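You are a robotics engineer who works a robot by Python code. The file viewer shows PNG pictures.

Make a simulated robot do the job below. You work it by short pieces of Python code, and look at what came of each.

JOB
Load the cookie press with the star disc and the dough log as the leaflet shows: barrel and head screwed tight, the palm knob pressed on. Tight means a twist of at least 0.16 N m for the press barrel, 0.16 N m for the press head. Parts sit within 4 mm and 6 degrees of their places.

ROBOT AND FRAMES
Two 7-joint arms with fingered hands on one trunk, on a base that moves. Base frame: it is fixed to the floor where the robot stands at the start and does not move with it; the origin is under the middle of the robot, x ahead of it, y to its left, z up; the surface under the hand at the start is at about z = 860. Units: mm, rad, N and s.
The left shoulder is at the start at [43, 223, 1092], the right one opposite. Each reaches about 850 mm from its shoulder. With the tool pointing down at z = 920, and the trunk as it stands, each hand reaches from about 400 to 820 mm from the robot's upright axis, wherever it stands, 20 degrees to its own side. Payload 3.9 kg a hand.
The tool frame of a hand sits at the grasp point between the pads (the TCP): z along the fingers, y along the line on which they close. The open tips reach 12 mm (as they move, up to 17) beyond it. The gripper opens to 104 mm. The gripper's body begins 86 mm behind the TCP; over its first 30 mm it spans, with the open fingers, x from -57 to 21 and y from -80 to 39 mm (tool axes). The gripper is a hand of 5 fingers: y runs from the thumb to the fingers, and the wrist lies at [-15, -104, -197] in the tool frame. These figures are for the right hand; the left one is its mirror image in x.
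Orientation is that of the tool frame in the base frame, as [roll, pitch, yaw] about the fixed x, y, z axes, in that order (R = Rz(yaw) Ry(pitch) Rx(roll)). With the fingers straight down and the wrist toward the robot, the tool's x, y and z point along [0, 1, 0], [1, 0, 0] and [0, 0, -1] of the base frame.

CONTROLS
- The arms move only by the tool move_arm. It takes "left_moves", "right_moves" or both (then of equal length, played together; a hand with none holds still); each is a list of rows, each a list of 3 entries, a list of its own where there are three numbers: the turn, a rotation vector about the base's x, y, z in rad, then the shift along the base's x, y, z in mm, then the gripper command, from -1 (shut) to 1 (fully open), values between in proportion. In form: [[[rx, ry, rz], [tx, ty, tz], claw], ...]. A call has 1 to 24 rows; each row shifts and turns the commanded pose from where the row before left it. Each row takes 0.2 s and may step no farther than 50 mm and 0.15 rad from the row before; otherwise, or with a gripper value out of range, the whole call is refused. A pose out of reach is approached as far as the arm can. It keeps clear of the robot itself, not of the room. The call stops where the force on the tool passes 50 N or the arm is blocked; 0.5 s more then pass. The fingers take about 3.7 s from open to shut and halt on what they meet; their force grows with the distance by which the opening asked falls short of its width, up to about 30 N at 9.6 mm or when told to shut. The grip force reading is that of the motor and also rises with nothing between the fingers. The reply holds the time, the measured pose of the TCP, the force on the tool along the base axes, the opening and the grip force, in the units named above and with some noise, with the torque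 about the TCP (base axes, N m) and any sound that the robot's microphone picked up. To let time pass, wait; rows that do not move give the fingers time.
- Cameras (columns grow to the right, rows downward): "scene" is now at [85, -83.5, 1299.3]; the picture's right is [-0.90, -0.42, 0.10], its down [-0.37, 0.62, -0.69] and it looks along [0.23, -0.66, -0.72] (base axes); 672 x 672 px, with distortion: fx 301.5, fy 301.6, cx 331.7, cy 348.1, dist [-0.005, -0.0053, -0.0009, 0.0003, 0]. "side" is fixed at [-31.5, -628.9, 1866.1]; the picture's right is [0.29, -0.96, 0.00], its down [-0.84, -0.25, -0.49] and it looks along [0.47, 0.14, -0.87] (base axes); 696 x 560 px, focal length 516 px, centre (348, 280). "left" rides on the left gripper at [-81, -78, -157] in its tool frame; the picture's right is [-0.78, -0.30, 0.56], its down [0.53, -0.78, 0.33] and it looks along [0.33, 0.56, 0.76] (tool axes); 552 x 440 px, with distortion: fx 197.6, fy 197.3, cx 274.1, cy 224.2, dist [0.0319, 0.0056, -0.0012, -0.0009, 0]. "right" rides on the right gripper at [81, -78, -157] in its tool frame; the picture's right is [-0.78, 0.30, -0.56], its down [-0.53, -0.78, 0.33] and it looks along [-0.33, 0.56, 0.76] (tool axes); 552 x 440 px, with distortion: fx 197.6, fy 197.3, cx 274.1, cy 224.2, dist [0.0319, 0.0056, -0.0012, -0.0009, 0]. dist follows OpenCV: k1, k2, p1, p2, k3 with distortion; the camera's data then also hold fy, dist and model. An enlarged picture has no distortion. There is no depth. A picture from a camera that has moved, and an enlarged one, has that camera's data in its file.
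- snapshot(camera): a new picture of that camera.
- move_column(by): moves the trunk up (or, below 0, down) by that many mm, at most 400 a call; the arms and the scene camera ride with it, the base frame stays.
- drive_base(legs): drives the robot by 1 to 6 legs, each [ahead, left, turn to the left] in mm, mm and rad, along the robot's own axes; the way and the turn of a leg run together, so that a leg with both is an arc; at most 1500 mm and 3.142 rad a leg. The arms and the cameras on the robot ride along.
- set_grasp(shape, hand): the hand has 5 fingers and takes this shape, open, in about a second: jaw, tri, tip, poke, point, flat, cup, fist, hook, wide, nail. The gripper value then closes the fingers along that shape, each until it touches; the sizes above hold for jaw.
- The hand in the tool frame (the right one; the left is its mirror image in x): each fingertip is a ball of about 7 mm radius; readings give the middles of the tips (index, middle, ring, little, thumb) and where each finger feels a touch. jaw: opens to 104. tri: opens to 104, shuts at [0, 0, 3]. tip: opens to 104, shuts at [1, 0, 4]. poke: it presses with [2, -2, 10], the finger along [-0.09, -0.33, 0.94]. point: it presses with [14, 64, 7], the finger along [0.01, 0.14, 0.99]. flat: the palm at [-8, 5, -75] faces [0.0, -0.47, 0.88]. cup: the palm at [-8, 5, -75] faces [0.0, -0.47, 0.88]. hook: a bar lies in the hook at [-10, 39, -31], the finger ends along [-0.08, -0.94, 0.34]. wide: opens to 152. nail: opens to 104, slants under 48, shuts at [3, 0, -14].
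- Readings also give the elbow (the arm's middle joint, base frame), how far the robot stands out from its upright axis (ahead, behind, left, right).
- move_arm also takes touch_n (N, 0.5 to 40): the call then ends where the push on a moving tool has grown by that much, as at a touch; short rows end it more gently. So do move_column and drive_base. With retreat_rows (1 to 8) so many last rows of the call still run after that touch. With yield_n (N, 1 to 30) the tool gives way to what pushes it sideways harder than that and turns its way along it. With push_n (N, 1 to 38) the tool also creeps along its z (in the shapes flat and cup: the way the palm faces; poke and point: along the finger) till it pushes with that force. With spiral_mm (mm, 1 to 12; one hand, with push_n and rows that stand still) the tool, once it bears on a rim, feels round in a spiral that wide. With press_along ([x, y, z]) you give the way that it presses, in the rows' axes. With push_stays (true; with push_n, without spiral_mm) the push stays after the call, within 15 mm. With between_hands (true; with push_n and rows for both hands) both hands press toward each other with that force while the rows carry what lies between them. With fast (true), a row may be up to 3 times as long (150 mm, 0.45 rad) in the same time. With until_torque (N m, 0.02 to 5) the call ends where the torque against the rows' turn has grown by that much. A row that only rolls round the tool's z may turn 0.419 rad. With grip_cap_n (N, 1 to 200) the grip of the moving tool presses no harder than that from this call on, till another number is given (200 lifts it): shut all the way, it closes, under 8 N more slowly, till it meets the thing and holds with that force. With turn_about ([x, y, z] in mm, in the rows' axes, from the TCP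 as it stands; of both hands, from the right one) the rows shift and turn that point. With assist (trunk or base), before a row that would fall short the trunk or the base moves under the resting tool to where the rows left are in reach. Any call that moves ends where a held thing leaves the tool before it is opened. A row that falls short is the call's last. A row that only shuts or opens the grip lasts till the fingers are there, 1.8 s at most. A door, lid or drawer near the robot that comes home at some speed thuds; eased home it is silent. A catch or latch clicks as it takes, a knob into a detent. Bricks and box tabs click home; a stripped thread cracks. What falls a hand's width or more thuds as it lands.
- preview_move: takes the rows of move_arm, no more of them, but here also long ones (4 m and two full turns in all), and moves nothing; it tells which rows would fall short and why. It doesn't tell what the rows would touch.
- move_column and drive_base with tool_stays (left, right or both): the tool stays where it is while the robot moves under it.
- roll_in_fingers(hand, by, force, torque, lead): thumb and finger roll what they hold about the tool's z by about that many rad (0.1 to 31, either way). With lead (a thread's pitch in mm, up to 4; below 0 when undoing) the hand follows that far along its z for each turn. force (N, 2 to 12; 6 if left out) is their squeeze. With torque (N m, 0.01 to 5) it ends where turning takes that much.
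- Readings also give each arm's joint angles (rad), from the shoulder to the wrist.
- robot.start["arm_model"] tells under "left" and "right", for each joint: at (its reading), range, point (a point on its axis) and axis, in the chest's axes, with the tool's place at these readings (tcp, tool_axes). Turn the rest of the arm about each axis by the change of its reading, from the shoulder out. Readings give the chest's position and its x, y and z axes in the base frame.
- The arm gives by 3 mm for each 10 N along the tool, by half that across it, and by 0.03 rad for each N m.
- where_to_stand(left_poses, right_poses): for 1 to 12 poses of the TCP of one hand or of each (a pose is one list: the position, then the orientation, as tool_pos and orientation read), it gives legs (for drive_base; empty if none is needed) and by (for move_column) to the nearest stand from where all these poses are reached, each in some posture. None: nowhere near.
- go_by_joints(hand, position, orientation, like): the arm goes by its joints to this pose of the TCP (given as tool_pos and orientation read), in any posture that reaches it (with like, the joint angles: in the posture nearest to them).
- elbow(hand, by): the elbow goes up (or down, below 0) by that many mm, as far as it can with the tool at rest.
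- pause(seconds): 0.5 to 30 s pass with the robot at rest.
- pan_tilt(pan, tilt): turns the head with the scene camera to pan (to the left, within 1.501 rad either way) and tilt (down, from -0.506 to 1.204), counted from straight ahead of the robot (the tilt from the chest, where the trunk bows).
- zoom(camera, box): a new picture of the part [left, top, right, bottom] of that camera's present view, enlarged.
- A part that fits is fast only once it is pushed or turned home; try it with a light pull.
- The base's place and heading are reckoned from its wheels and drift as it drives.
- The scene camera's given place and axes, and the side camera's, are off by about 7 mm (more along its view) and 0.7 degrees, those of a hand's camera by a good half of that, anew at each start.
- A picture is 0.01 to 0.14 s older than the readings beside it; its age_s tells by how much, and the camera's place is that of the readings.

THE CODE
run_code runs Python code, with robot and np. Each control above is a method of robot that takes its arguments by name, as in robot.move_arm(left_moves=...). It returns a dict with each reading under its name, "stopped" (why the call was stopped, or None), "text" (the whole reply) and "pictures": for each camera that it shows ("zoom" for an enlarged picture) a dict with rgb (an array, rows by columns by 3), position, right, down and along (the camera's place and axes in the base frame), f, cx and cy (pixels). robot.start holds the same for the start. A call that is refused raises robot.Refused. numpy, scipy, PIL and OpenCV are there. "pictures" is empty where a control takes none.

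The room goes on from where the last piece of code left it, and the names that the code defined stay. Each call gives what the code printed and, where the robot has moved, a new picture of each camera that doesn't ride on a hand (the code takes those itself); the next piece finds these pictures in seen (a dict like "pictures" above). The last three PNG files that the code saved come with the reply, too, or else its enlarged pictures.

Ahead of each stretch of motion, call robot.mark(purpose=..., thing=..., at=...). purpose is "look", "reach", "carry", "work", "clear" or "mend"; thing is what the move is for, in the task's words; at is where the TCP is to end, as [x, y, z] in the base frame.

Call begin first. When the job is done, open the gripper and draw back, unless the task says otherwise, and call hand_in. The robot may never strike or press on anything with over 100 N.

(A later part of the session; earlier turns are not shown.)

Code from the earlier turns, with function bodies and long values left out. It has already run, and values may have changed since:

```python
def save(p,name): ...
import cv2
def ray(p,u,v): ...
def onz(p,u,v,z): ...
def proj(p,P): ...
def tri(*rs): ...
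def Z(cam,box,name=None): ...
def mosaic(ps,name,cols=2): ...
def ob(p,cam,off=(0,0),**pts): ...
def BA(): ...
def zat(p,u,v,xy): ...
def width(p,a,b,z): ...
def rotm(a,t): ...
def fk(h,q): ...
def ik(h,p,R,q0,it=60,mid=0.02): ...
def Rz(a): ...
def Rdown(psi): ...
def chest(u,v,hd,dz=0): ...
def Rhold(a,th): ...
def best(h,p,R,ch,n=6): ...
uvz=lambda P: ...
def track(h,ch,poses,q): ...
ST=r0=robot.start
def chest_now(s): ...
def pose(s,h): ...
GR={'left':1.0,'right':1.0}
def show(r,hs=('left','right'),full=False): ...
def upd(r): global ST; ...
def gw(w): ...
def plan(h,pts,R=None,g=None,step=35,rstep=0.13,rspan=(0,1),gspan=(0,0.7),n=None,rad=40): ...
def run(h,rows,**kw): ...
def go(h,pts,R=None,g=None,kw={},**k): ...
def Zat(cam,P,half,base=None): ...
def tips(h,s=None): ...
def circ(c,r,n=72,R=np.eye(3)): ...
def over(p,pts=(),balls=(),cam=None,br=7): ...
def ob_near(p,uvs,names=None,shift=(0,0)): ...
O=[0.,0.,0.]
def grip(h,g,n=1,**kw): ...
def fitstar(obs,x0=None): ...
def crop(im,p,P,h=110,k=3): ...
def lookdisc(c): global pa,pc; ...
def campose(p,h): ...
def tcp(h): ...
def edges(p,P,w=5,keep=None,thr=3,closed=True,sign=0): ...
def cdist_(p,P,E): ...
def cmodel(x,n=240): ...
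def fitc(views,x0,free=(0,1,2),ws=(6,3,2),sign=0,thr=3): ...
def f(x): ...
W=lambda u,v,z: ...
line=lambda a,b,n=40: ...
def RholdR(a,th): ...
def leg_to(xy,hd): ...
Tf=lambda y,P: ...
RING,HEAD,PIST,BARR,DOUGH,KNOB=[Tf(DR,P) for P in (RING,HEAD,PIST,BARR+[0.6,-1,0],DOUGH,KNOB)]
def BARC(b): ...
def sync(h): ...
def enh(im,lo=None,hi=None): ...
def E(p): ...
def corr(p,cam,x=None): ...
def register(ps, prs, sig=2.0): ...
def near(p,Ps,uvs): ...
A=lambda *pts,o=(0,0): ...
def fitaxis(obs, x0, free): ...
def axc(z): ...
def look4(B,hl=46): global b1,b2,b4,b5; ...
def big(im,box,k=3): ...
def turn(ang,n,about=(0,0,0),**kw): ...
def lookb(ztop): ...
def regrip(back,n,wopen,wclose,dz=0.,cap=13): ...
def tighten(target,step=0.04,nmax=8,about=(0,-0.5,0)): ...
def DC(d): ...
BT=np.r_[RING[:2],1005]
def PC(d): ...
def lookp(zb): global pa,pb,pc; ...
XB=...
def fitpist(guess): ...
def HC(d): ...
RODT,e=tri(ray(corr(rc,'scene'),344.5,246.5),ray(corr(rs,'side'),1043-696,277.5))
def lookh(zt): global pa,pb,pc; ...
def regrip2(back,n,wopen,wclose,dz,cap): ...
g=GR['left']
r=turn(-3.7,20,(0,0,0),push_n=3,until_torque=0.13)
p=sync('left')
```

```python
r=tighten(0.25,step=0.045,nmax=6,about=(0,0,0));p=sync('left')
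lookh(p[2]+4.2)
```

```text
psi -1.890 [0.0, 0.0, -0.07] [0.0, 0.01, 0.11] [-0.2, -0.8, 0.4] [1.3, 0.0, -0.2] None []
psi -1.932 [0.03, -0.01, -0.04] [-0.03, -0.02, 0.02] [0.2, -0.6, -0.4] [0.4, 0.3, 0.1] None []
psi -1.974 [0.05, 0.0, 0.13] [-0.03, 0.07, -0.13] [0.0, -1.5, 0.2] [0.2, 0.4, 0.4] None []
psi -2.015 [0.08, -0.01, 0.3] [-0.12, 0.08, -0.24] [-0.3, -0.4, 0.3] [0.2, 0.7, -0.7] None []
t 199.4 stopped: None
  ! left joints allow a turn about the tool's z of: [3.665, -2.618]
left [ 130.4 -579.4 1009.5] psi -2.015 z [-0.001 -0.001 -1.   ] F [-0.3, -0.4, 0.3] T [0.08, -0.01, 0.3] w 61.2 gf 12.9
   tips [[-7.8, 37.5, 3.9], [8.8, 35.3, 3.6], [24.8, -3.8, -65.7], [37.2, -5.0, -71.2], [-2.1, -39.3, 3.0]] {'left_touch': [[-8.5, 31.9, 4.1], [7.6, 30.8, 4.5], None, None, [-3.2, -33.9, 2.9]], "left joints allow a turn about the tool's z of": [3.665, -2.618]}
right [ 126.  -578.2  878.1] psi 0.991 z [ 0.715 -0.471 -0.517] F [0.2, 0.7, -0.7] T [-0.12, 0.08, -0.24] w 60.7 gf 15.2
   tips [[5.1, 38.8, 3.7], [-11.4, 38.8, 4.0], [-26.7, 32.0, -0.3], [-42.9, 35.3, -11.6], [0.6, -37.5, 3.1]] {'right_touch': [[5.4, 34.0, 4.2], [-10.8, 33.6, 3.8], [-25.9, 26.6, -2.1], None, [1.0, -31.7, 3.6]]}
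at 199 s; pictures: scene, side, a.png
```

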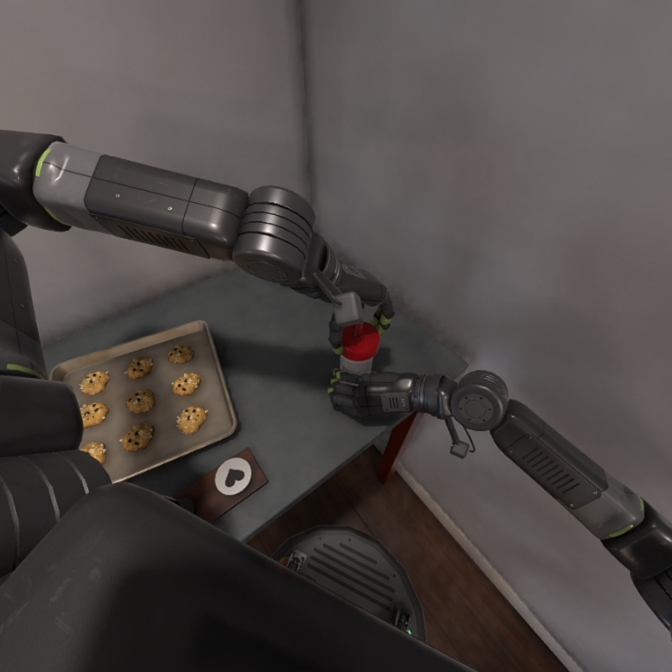

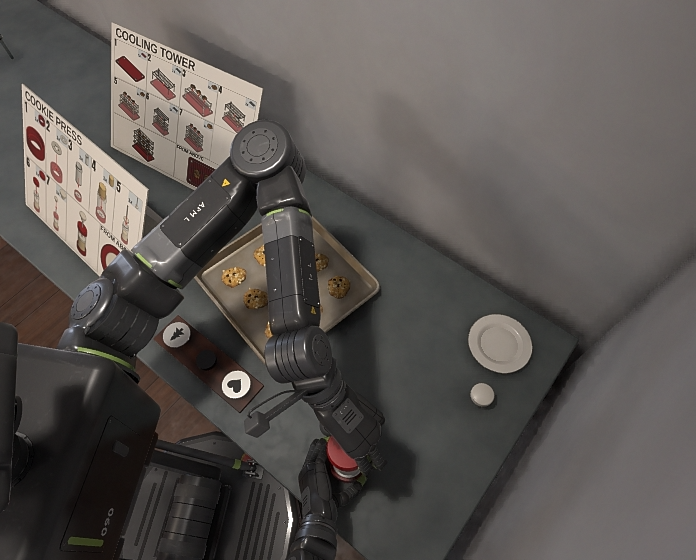

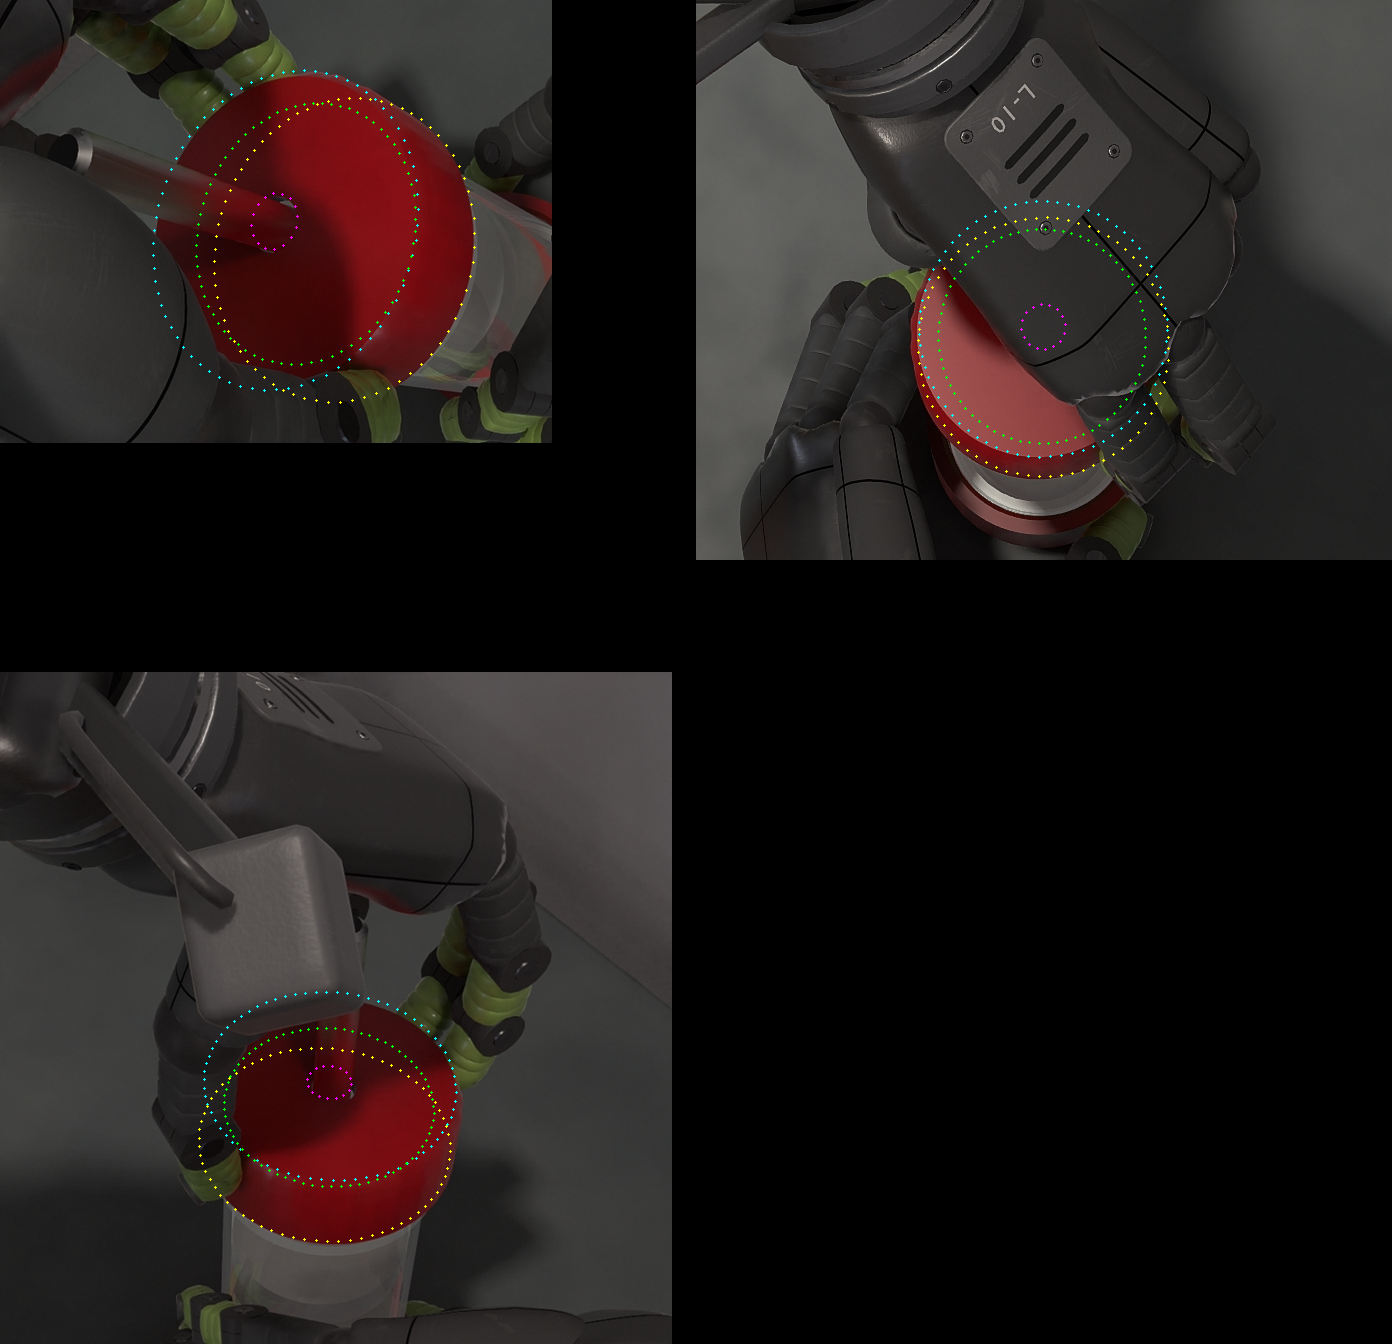

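```python
robot.mark(purpose='reach',thing='palm knob',at=[KNOB[0],KNOB[1],887])
p=sync('left');GR['left']=gw(82)
rows=[[O,O,gw(82)]]+plan('left',[p+[0,0,100],[KNOB[0]-15,KNOB[1]+15,1070],[KNOB[0],KNOB[1],922]],Rdown(-1.5),gw(66),step=38,rad=25,rspan=(0.25,0.8),gspan=(0.4,1))
t=robot.preview_move(left_moves=rows)['text'];print(t);assert t.startswith('every')
r=run('left',rows);show(r,full=True);print(sync('left'))
def KC(d): return [circ(d-[0,0,4],22.7),circ(d-[0,0,13],22.7),circ(d-[0,0,31.7],11,36)]
pa=Zat('left',KNOB,80);pb=Zat('scene',KNOB,56);pc=Zat('side',KNOB,58);pd=Zat('right',KNOB+[0,0,5],46)
mosaic([over(q,KC(KNOB),tips('left')[[0,1,4]]) for q in (pa,pc,pd,pb)],'a.png')
rs=Zat('side',RODT,58);rc=Zat('scene',RODT-[0,0,45],56);rr=Zat('right',BT,60)
mosaic([over(q,[circ(RODT,5,16)]) for q in (rc,rs,rr)],'b.png')
```

```text
every row is in reach
left fingertips at the last pose, as now bent (base frame): [[315.0, -827.0, 918.0], [333.0, -825.0, 918.0], [345.0, -784.0, 988.0], [357.0, -782.0, 993.0], [316.0, -751.0, 919.0]]
t 204.3 stopped: None
  ! left joints allow a turn about the tool's z of: [1.396, -1.92]
left [ 321.6 -789.3  919.7] psi -1.509 z [ 0.003 -0.    -1.   ] F [-0.6, -0.7, 0.3] T [-0.01, 0.04, -0.01] w 66.8 gf 0.1
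   tips [[-9.0, 40.2, 4.6], [9.7, 40.2, 4.2], [25.1, -7.2, -56.3], [35.7, -8.3, -61.8], [0.0, -41.5, 2.4]] {"left joints allow a turn about the tool's z of": [1.396, -1.92]}
   q [1.813, 0.782, -2.054, 1.41, 1.328, -0.721, 0.737] elbow uvz [ 547. -229. 1208.] chest [-46.7, -193.2, 1169.4]
right [ 126.5 -578.1  877.8] psi 0.999 z [ 0.719 -0.464 -0.517] F [-1.0, -0.2, 0.6] T [0.05, -0.04, -0.01] w 60.3 gf 15.2
   tips [[6.6, 39.3, 4.0], [-11.4, 38.8, 4.0], [-26.7, 32.0, -0.3], [-42.9, 35.3, -11.6], [0.6, -37.5, 3.3]] {'right_touch': [[5.3, 33.7, 3.7], [-11.0, 33.3, 4.1], [-26.5, 27.6, -1.8], None, [-0.2, -32.2, 2.8]]}
   q [0.794, 0.435, -1.152, 1.857, 1.415, -0.717, -1.822] elbow uvz [-150. -584.  950.] chest [-46.7, -193.2, 1169.4]
[ 321.562 -788.802  919.637]
at 204 s; pictures: scene, side, a.png, b.png
```

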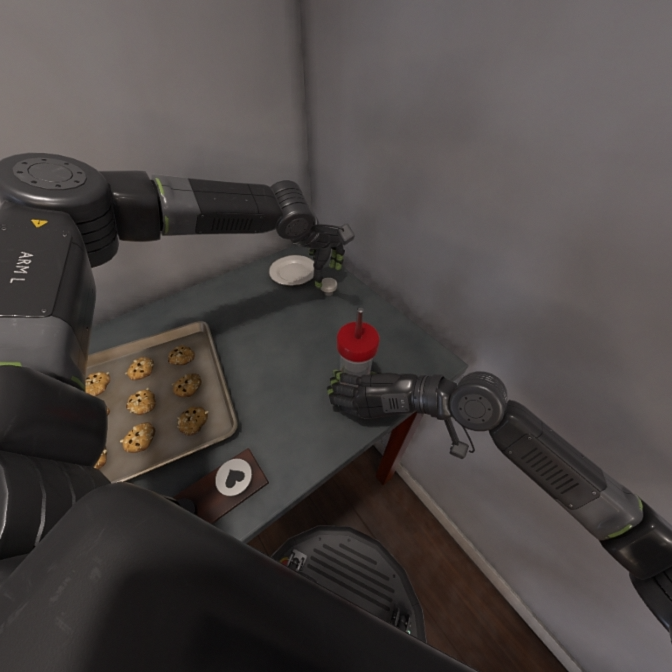

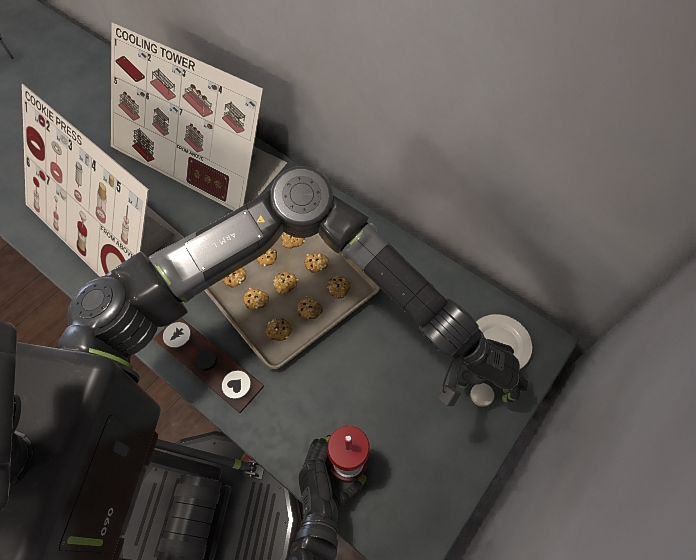

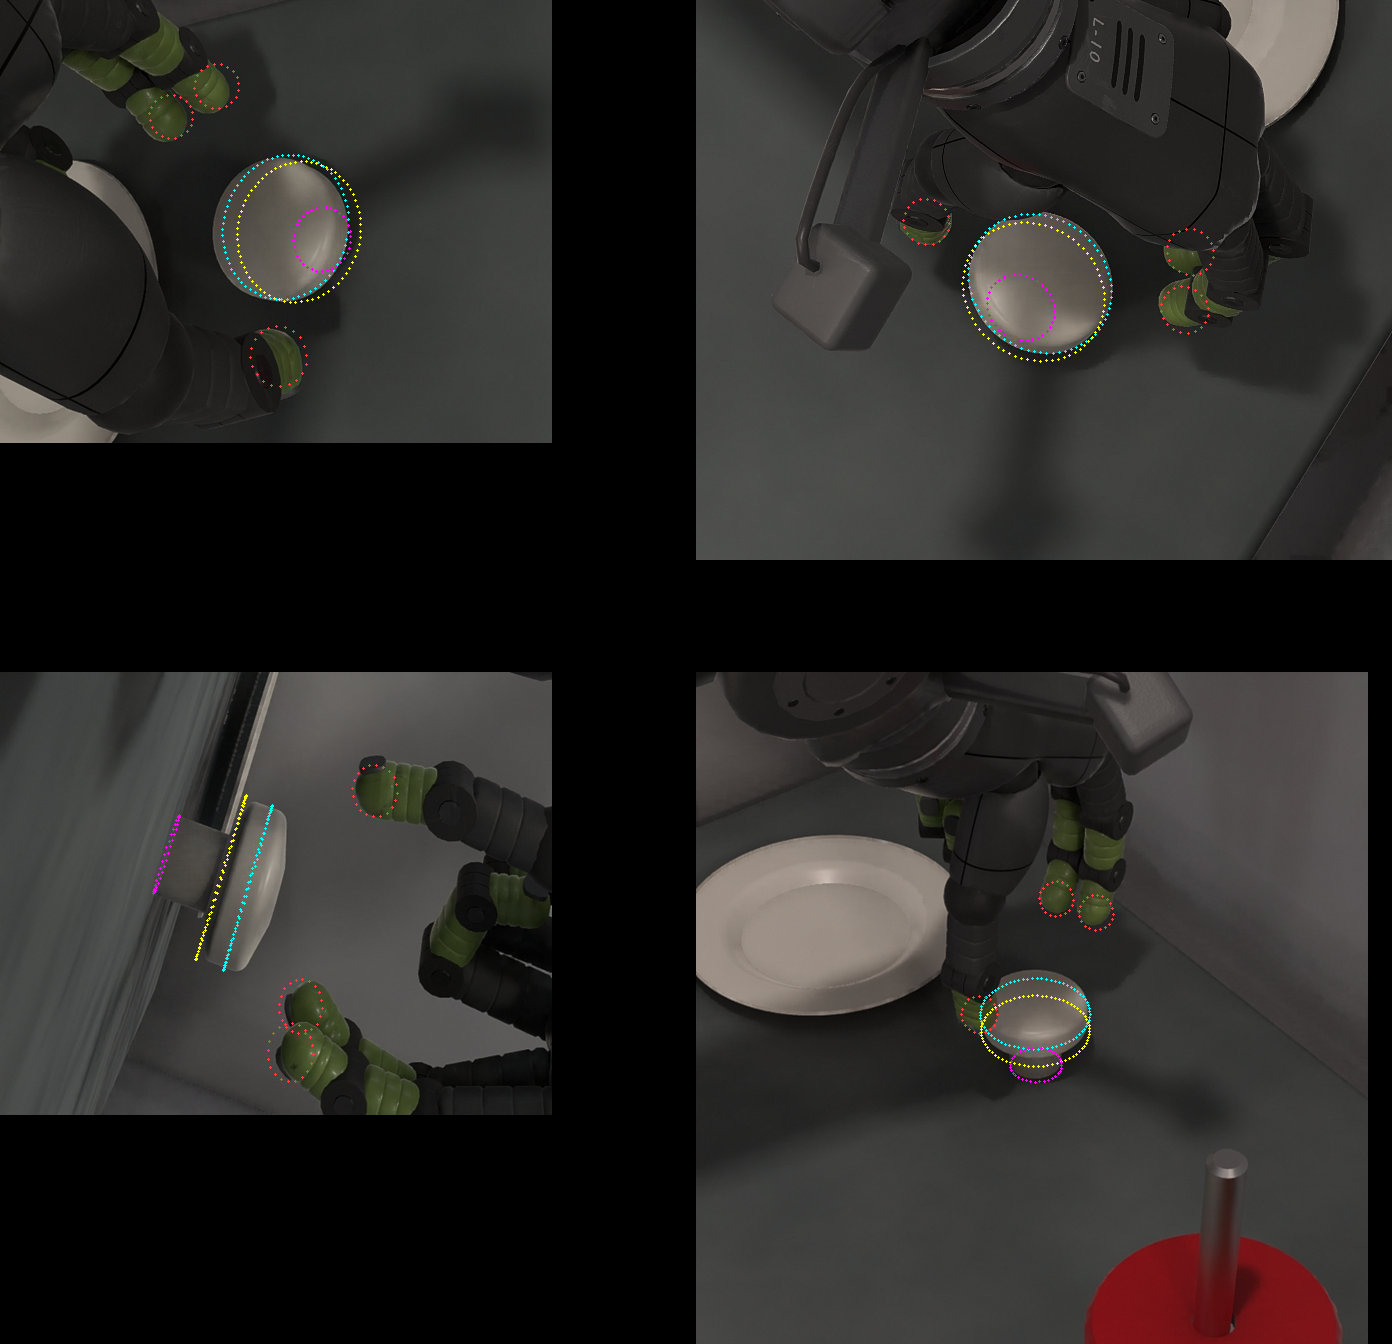

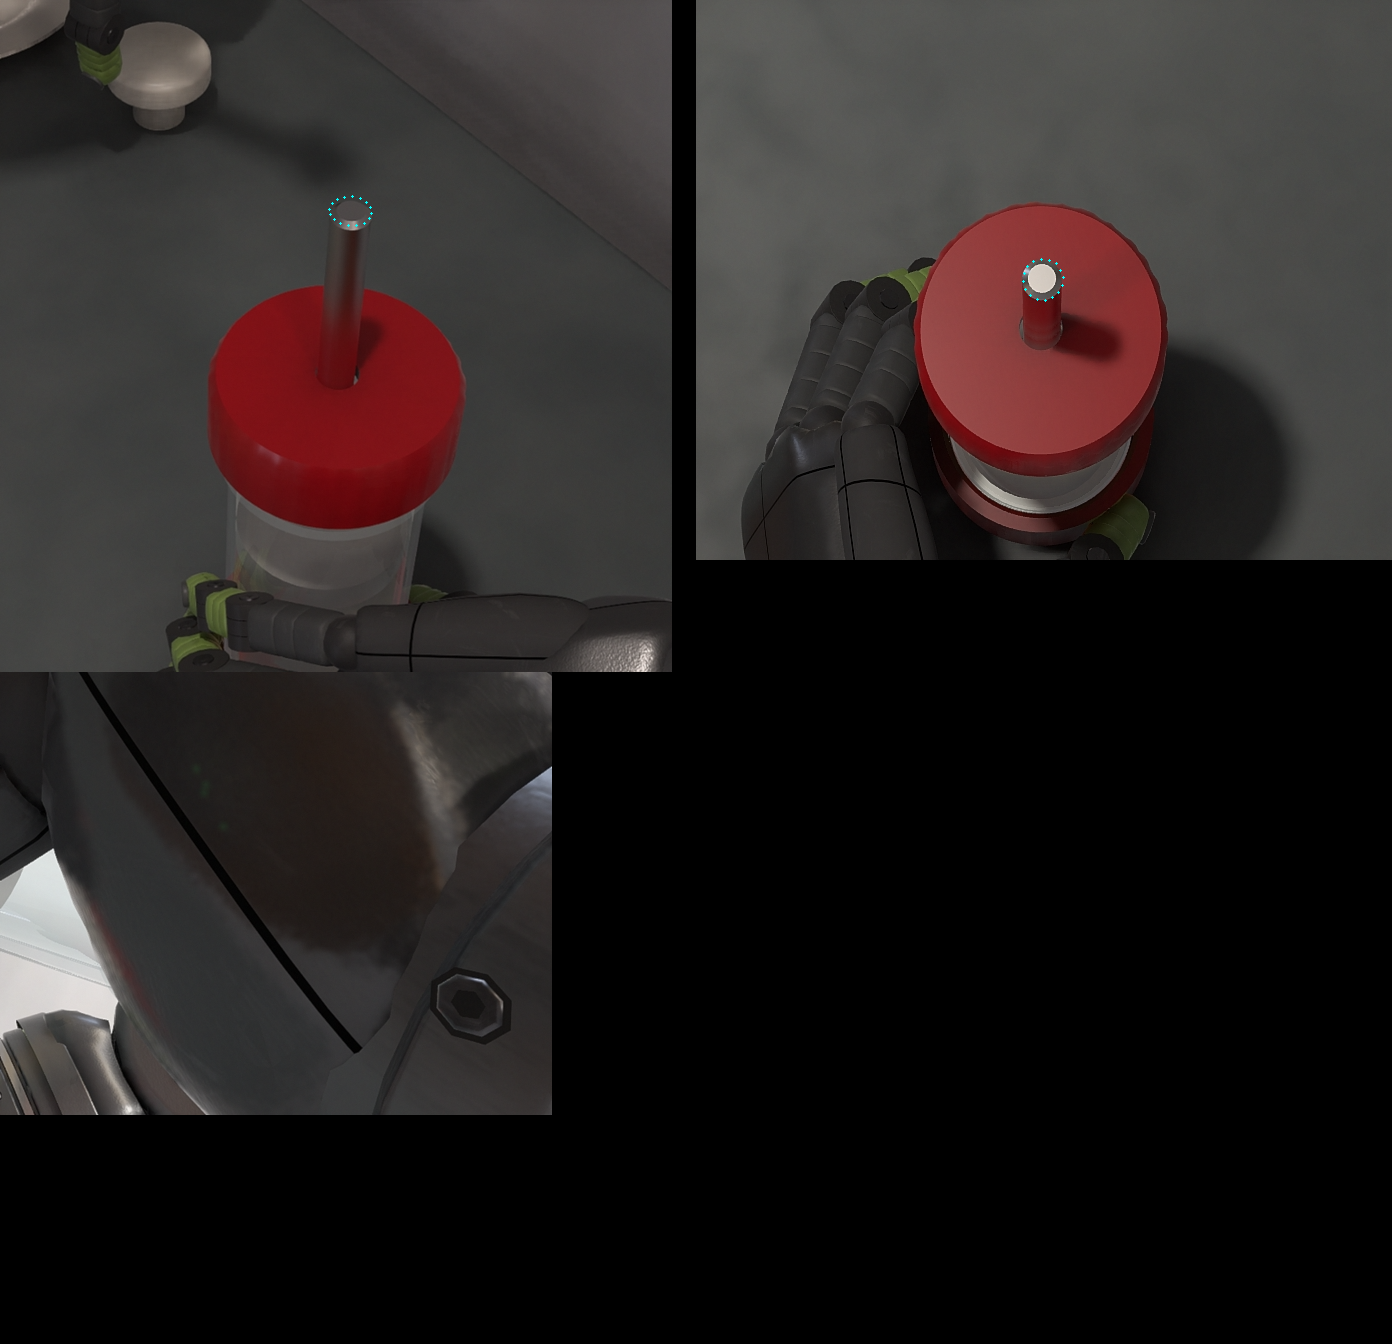

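```python
RODT,e=tri(ray(corr(rc,'scene'),351.5,211),ray(corr(rs,'side'),1042-696,278));print(RODT,e)
KNOB=np.r_[KNOB[:2],860.3]
def KC(d): return [circ(d+[0,0,30.5],22.7),circ(d+[0,0,22.5],22.7),circ(d,11,36)]
RL=Rdown(-1.5);tgt=np.r_[KNOB[:2],889.8]-RL@[0.2,0.0,0]
r=run('left',plan('left',[tgt],RL,gw(54),step=12,gspan=(0.4,1)));show(r,['left'])
pa=Zat('left',KNOB+[0,0,25],60);pc=Zat('side',KNOB+[0,0,25],58);pd=Zat('right',KNOB+[0,0,30],46)
mosaic([over(q,KC(KNOB),tips('left')[[0,1,4]]) for q in (pa,pc)]+[big(pd['rgb'],(150,70,380,370),2)],'a.png')
```

```text
[ 130.942 -578.527 1070.942] [np.float64(0.2904774259048986), np.float64(0.2904774259047901)]
t 205.4 stopped: None
  ! left joints allow a turn about the tool's z of: [1.222, -1.92]
left [ 320.7 -789.6  891.8] psi -1.500 z [ 0.002 -0.001 -1.   ] F [0.4, 0.1, -0.7] T [0.0, -0.01, -0.01] w 52.4 gf 0.1
   tips [[-8.2, 32.9, 4.9], [9.0, 33.0, 4.2], [24.6, -6.9, -55.6], [35.7, -8.3, -61.8], [0.1, -33.2, 3.8]] {"left joints allow a turn about the tool's z of": [1.222, -1.92]}
at 205 s; pictures: scene, side, a.png
```

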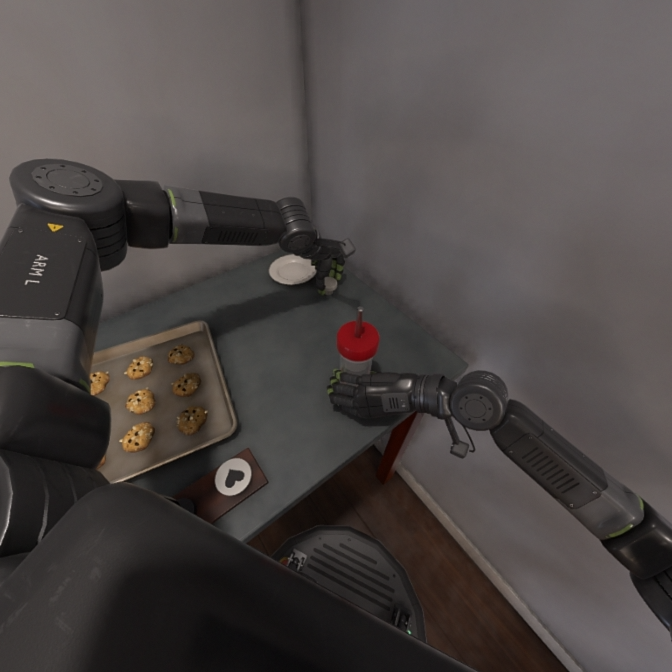

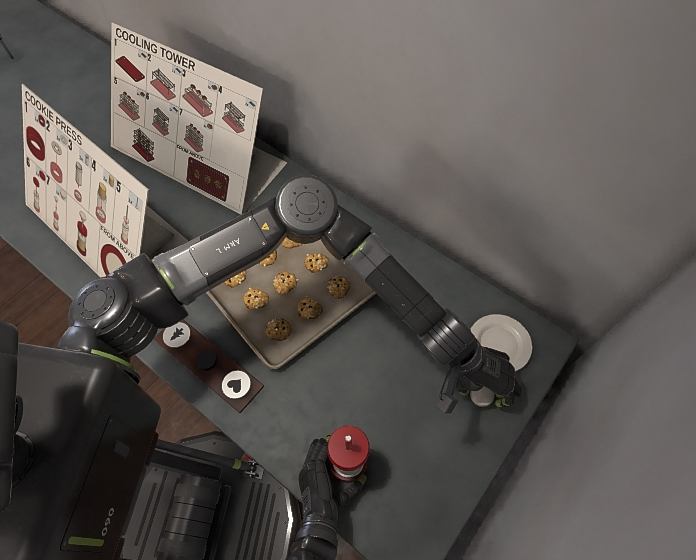

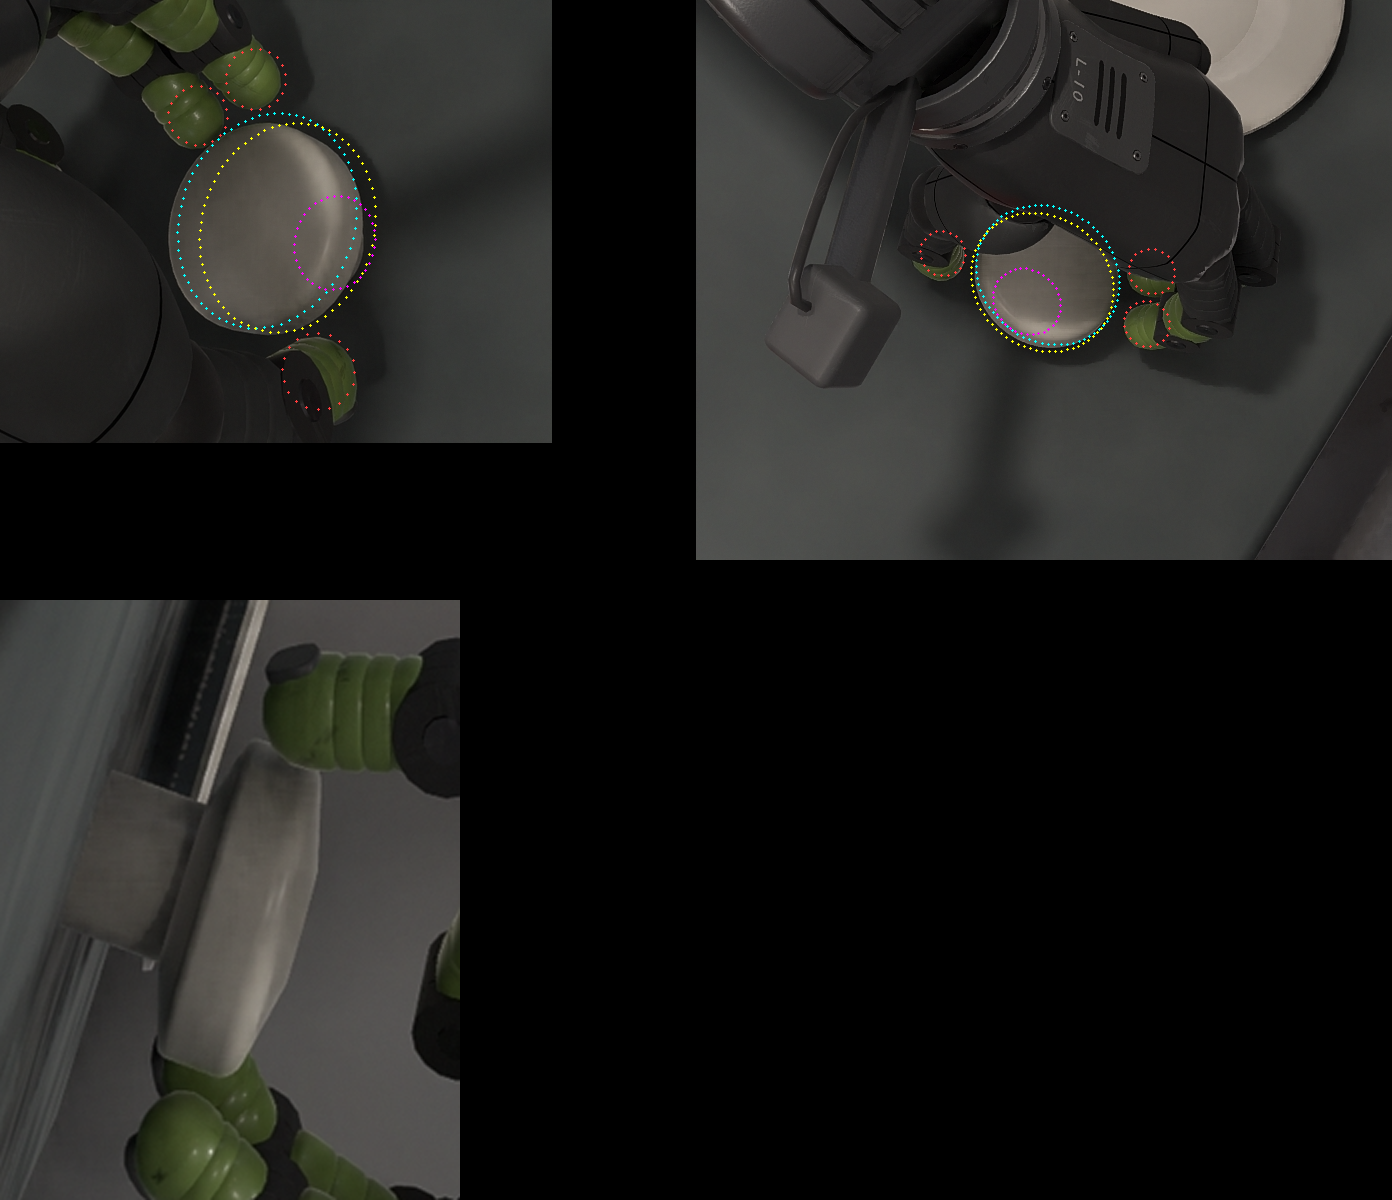

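```python
print(GR, tcp('left'), tcp('right'))
print({k:v for k,v in ST.items() if k not in('pictures','text','arm_model')})
```

```text
{'left': 0.03846153846153855, 'right': 0.03846153846153855} (array([ 319.659, -789.208,  889.982]), array([[ 0.998,  0.07 ,  0.002],
       [ 0.07 , -0.998, -0.001],
       [ 0.002,  0.002, -1.   ]])) (array([ 127.034, -577.264,  877.718]), array([[-0.435,  0.542,  0.719],
       [ 0.277,  0.841, -0.465],
       [-0.856, -0.003, -0.516]]))
{'stopped': None, 't': 205.4, 'left_tool_pos': [320.7, -789.6, 891.8], 'left_orientation': [3.14, -0.002, 0.071], 'left_wrist_force': [0.4, 0.1, -0.7], 'left_ft_torque': [0.0, -0.01, -0.01], 'left_gripper_width': 52.4, 'left_finger_force': 0.1, 'left_shape': 'tri', 'left_fingertips': [[-8.2, 32.9, 4.9], [9.0, 33.0, 4.2], [24.6, -6.9, -55.6], [35.7, -8.3, -61.8], [0.1, -33.2, 3.8]], 'left_joint angles': [1.782, 0.757, -2.098, 1.395, 1.288, -0.665, 0.799], 'left_elbow': [423.6, -416.7, 1196.5], 'right_tool_pos': [126.5, -578.1, 877.8], 'right_orientation': [-3.138, 1.027, 2.573], 'right_wrist_force': [0.4, -0.2, -0.7], 'right_ft_torque': [0.03, 0.0, 0.01], 'right_gripper_width': 60.3, 'right_finger_force': 14.7, 'right_shape': 'jaw', 'right_fingertips': [[6.6, 39.3, 4.0], [-11.4, 38.8, 4.0], [-26.7, 32.0, -0.3], [-42.9, 35.3, -11.6], [0.6, -37.5, 3.3]], 'right_touch': [[5.3, 34.3, 3.8], [-11.1, 33.5, 4.1], [-26.4, 26.5, -2.6], None, [-0.3, -31.8, 3.1]], 'right_joint angles': [0.798, 0.435, -1.15, 1.861, 1.414, -0.719, -1.817], 'right_elbow': [-353.5, -491.2, 952.8], "left joints allow a turn about the tool's z of": [1.222, -1.92], 'trunk travel left (down, up)': [-282.0, 109.0], 'robot x, y, heading': [-40.4, -207.0, -1.431], 'stands out': [693.0, 377.0, 514.0, 414.0], 'chest position': [-45.5, -193.5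, 1167.4], 'chest axes': [[0.1388, -0.9893, -0.0458], [0.9903, 0.139, -0.001], [0.0074, -0.0453, 0.9989]], 'head pan, tilt': [0.401, 0.85]}
at 205 s; pictures: none, as the robot has not moved
```

```python
print(sync('left'))
ps=[]
for cam,half in (('scene',56),('side',58),('left',80),('right',46)):
    p=Zat(cam,KNOB+[0,0,25],half); ps.append(over(p,KC(KNOB),tips('left')[[0,1,4]]))
mosaic(ps,'a.png')
```

```text
[ 320.18  -789.404  890.891]
at 205 s; pictures: a.png
```

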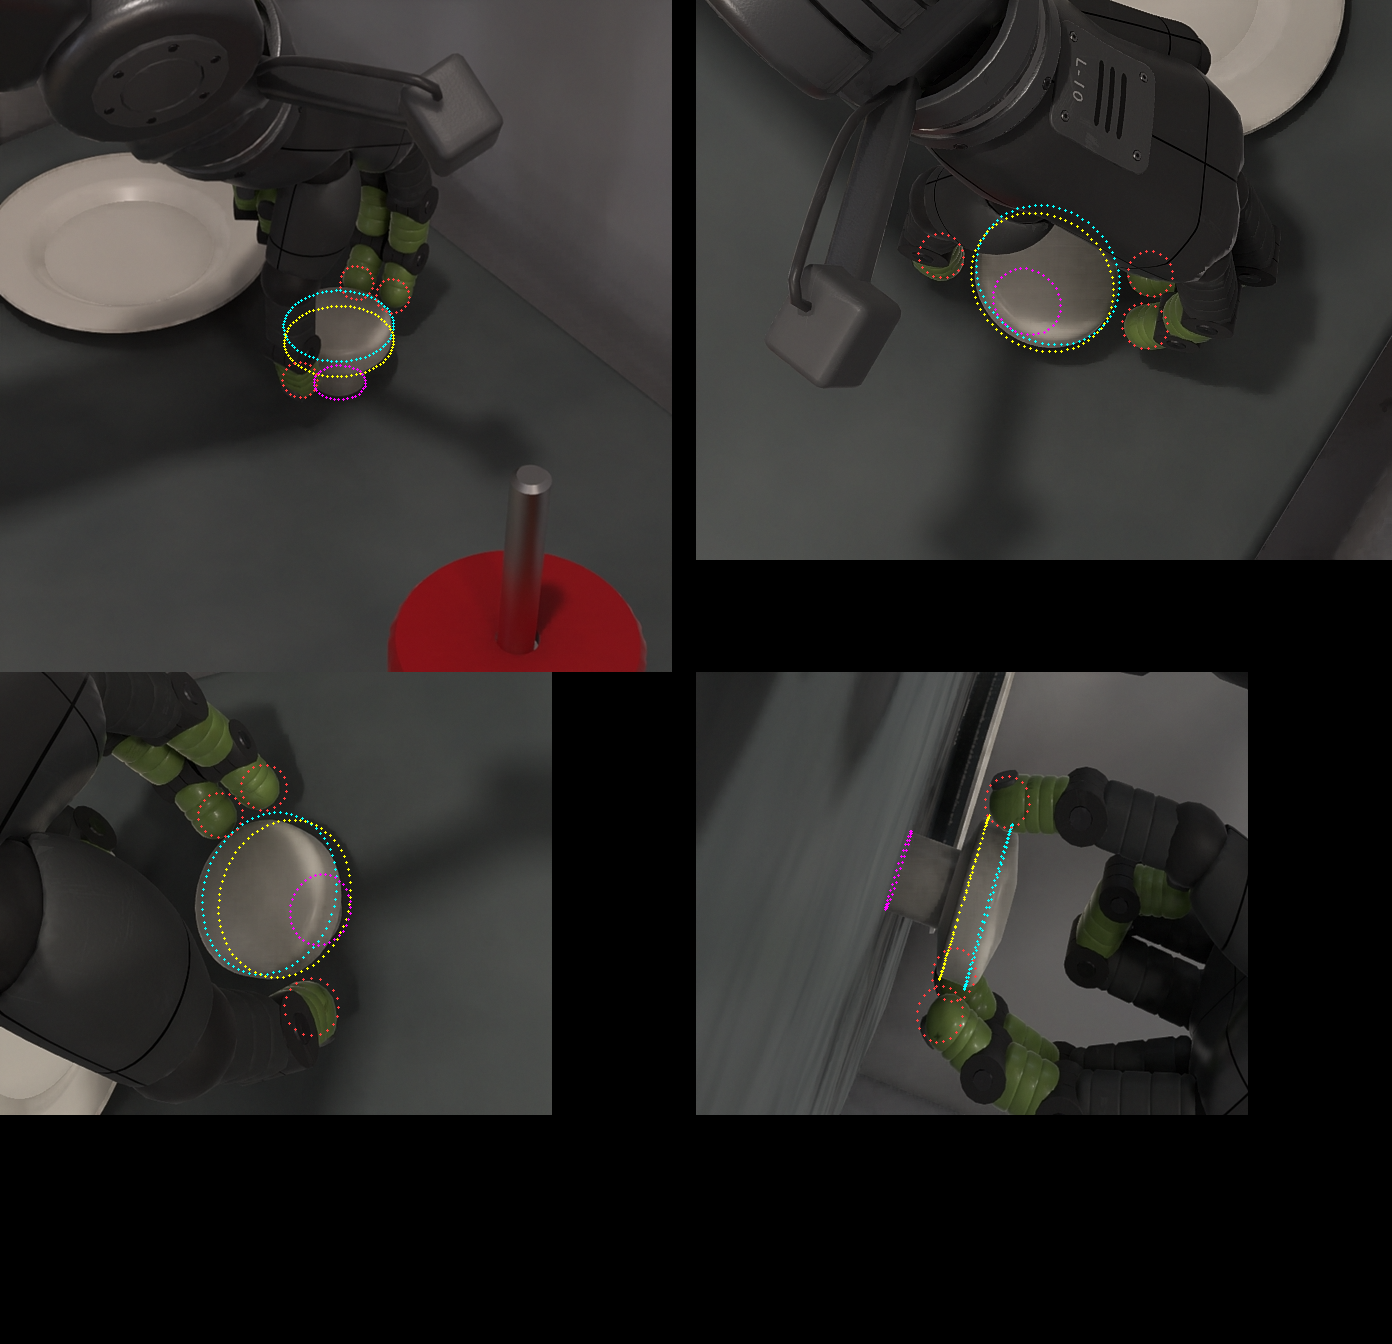

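```python
robot.mark(purpose='reach',thing='palm knob',at=[320.3,-789.5,888.8])
rows=[[[0,0,0],[0,0,-2.2],gw(50)],[[0,0,0],[0,0,0],gw(46)],[[0,0,0],[0,0,0],gw(30)],[[0,0,0],[0,0,0],gw(30)]]
r=run('left',rows,grip_cap_n=10);show(r,['left'])
print(sync('left'))
ps=[]
for cam,half in (('scene',56),('side',58),('left',80),('right',46)):
    p=Zat(cam,KNOB+[0,0,25],half); ps.append(over(p,KC(KNOB),tips('left')[[0,1,4]]))
    if cam=='left': KL0=p
mosaic(ps,'a.png')
```

```text
t 207.6 stopped: None
  ! left joints allow a turn about the tool's z of: [1.222, -1.92]
left [ 320.1 -790.   889.2] psi -1.500 z [ 0.002 -0.001 -1.   ] F [1.0, 0.4, 0.3] T [0.01, -0.02, 0.0] w 38.2 gf 7.2
   tips [[-7.6, 25.1, 4.0], [9.4, 27.1, 3.9], [23.7, -7.2, -63.2], [36.4, -8.0, -68.4], [1.2, -25.3, 3.2]] {'left_mean force': [-0.07, 0.1, 0.23], 'left_touch': [[-5.8, 21.0, 5.6], [7.8, 22.8, 5.1], None, None, [0.8, -19.8, 4.5]], "left joints allow a turn about the tool's z of": [1.222, -1.92]}
[ 319.859 -790.412  889.039]
at 208 s; pictures: scene, side, a.png
```

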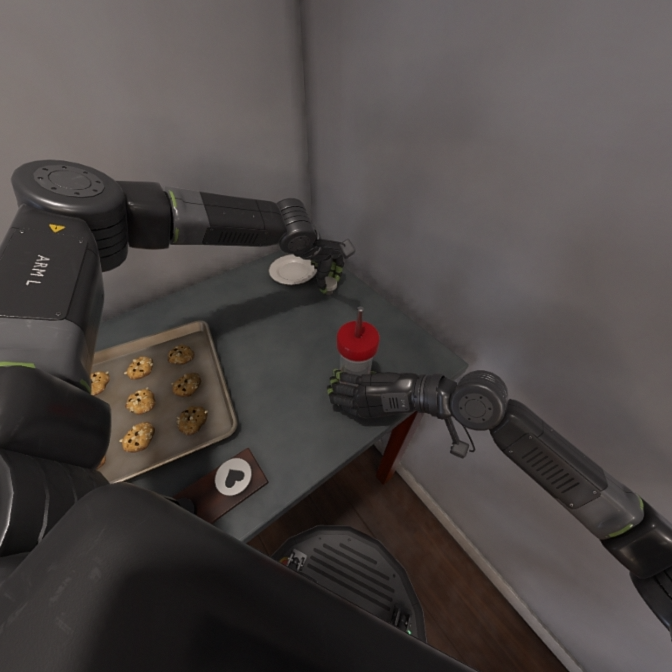

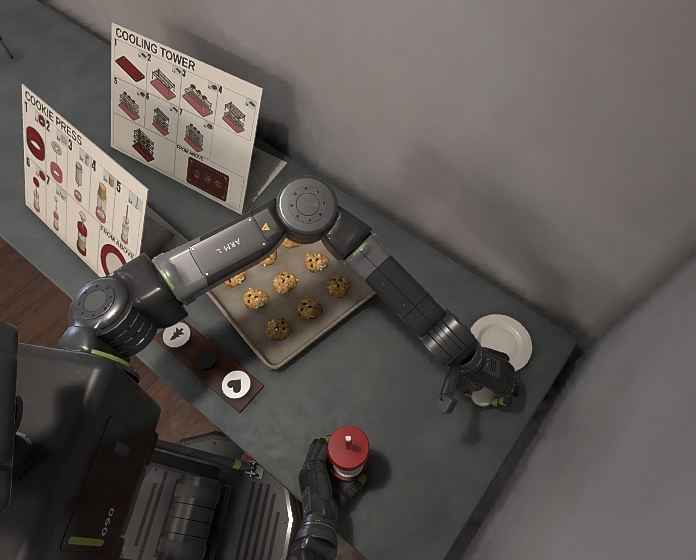

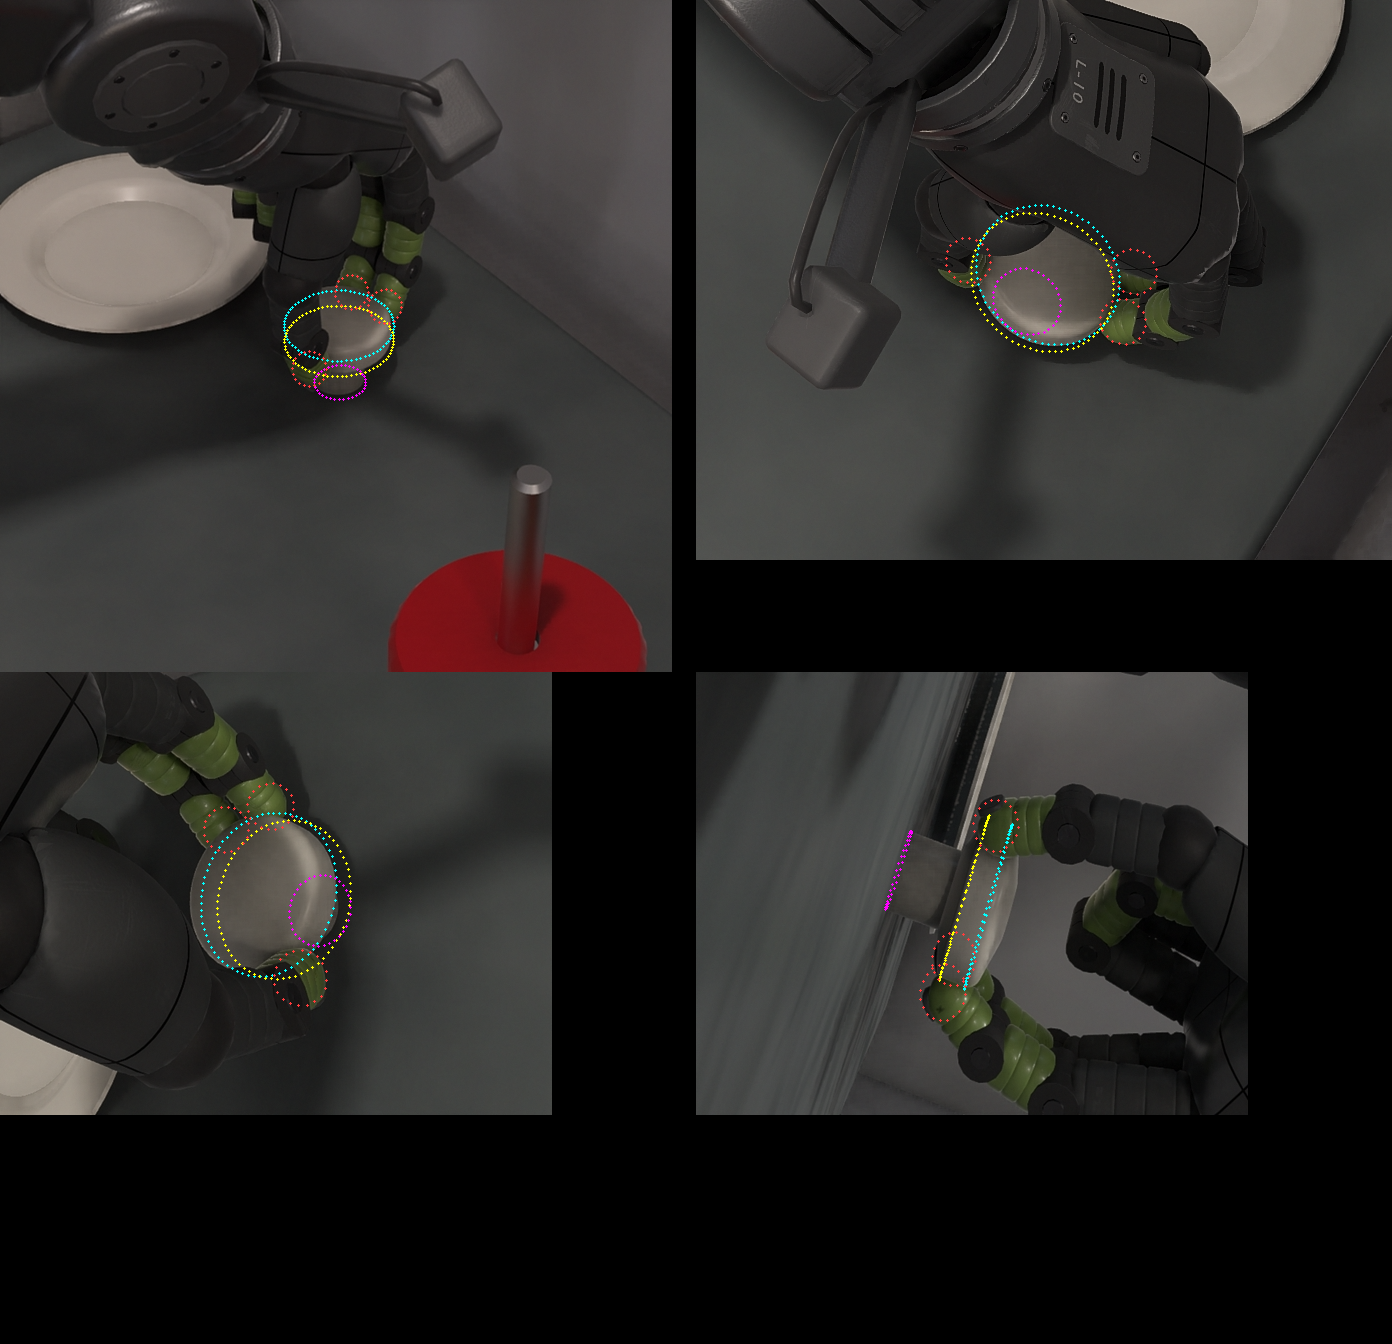

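```python
p=Zat('right',KNOB+[0,0,25],30)
q=Zat('left',KNOB+[0,0,25],46)
mosaic([cv2.resize(p['rgb'],None,fx=1.5,fy=1.5,interpolation=cv2.INTER_CUBIC),cv2.resize(q['rgb'],None,fx=1.5,fy=1.5,interpolation=cv2.INTER_CUBIC)],'a.png')
r=robot.snapshot(camera='left'); print({k:v for k,v in r.items() if k not in ('pictures',)})
```

```text
{'stopped': None, 'text': 'taken', 'taken': ''}
at 208 s; pictures: a.png
```

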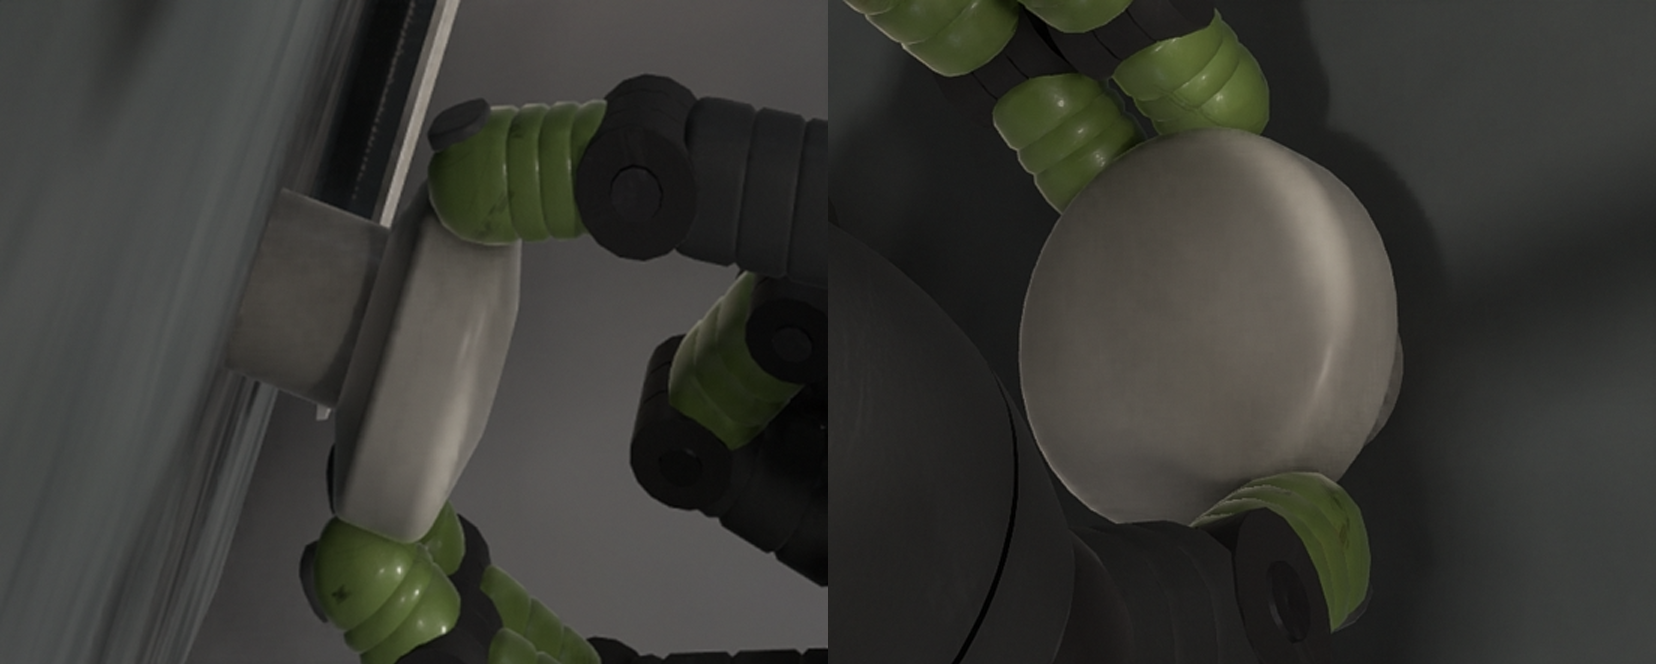

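```python
RK=Rdown(-1.3)
offk=RK@np.array([2.0,0.3,0])
HOV=np.array([130.0,-578.5,1106.5])-offk
print(HOV)
p0=sync('left')
pts=[p0+[0,0,70],[200,-655,1120],[HOV[0],HOV[1],1122],HOV]
rows=plan('left',pts,RK,None,step=26,rad=45,rspan=(0.15,0.85))
print(len(rows),[np.round(np.linalg.norm(x[1]),1) for x in rows])
print(robot.preview_move(left_moves=rows[:24])['text'])
```

```text
[ 127.993 -578.746 1106.5  ]
20 [np.float64(12.9), np.float64(15.4), np.float64(17.7), np.float64(19.6), np.float64(21.3), np.float64(22.7), np.float64(23.9), np.float64(24.7), np.float64(25.3), np.float64(25.6), np.float64(25.6), np.float64(25.3), np.float64(24.7), np.float64(23.9), np.float64(22.7), np.float64(21.3), np.float64(19.7), np.float64(17.7), np.float64(15.4), np.float64(11.8)]
every row is in reach
left fingertips at the last pose, as now bent (base frame): [[127.0, -606.0, 1104.0], [143.0, -602.0, 1103.0], [149.0, -565.0, 1170.0], [160.0, -562.0, 1175.0], [121.0, -554.0, 1104.0]]
at 208 s; pictures: scene, side
```

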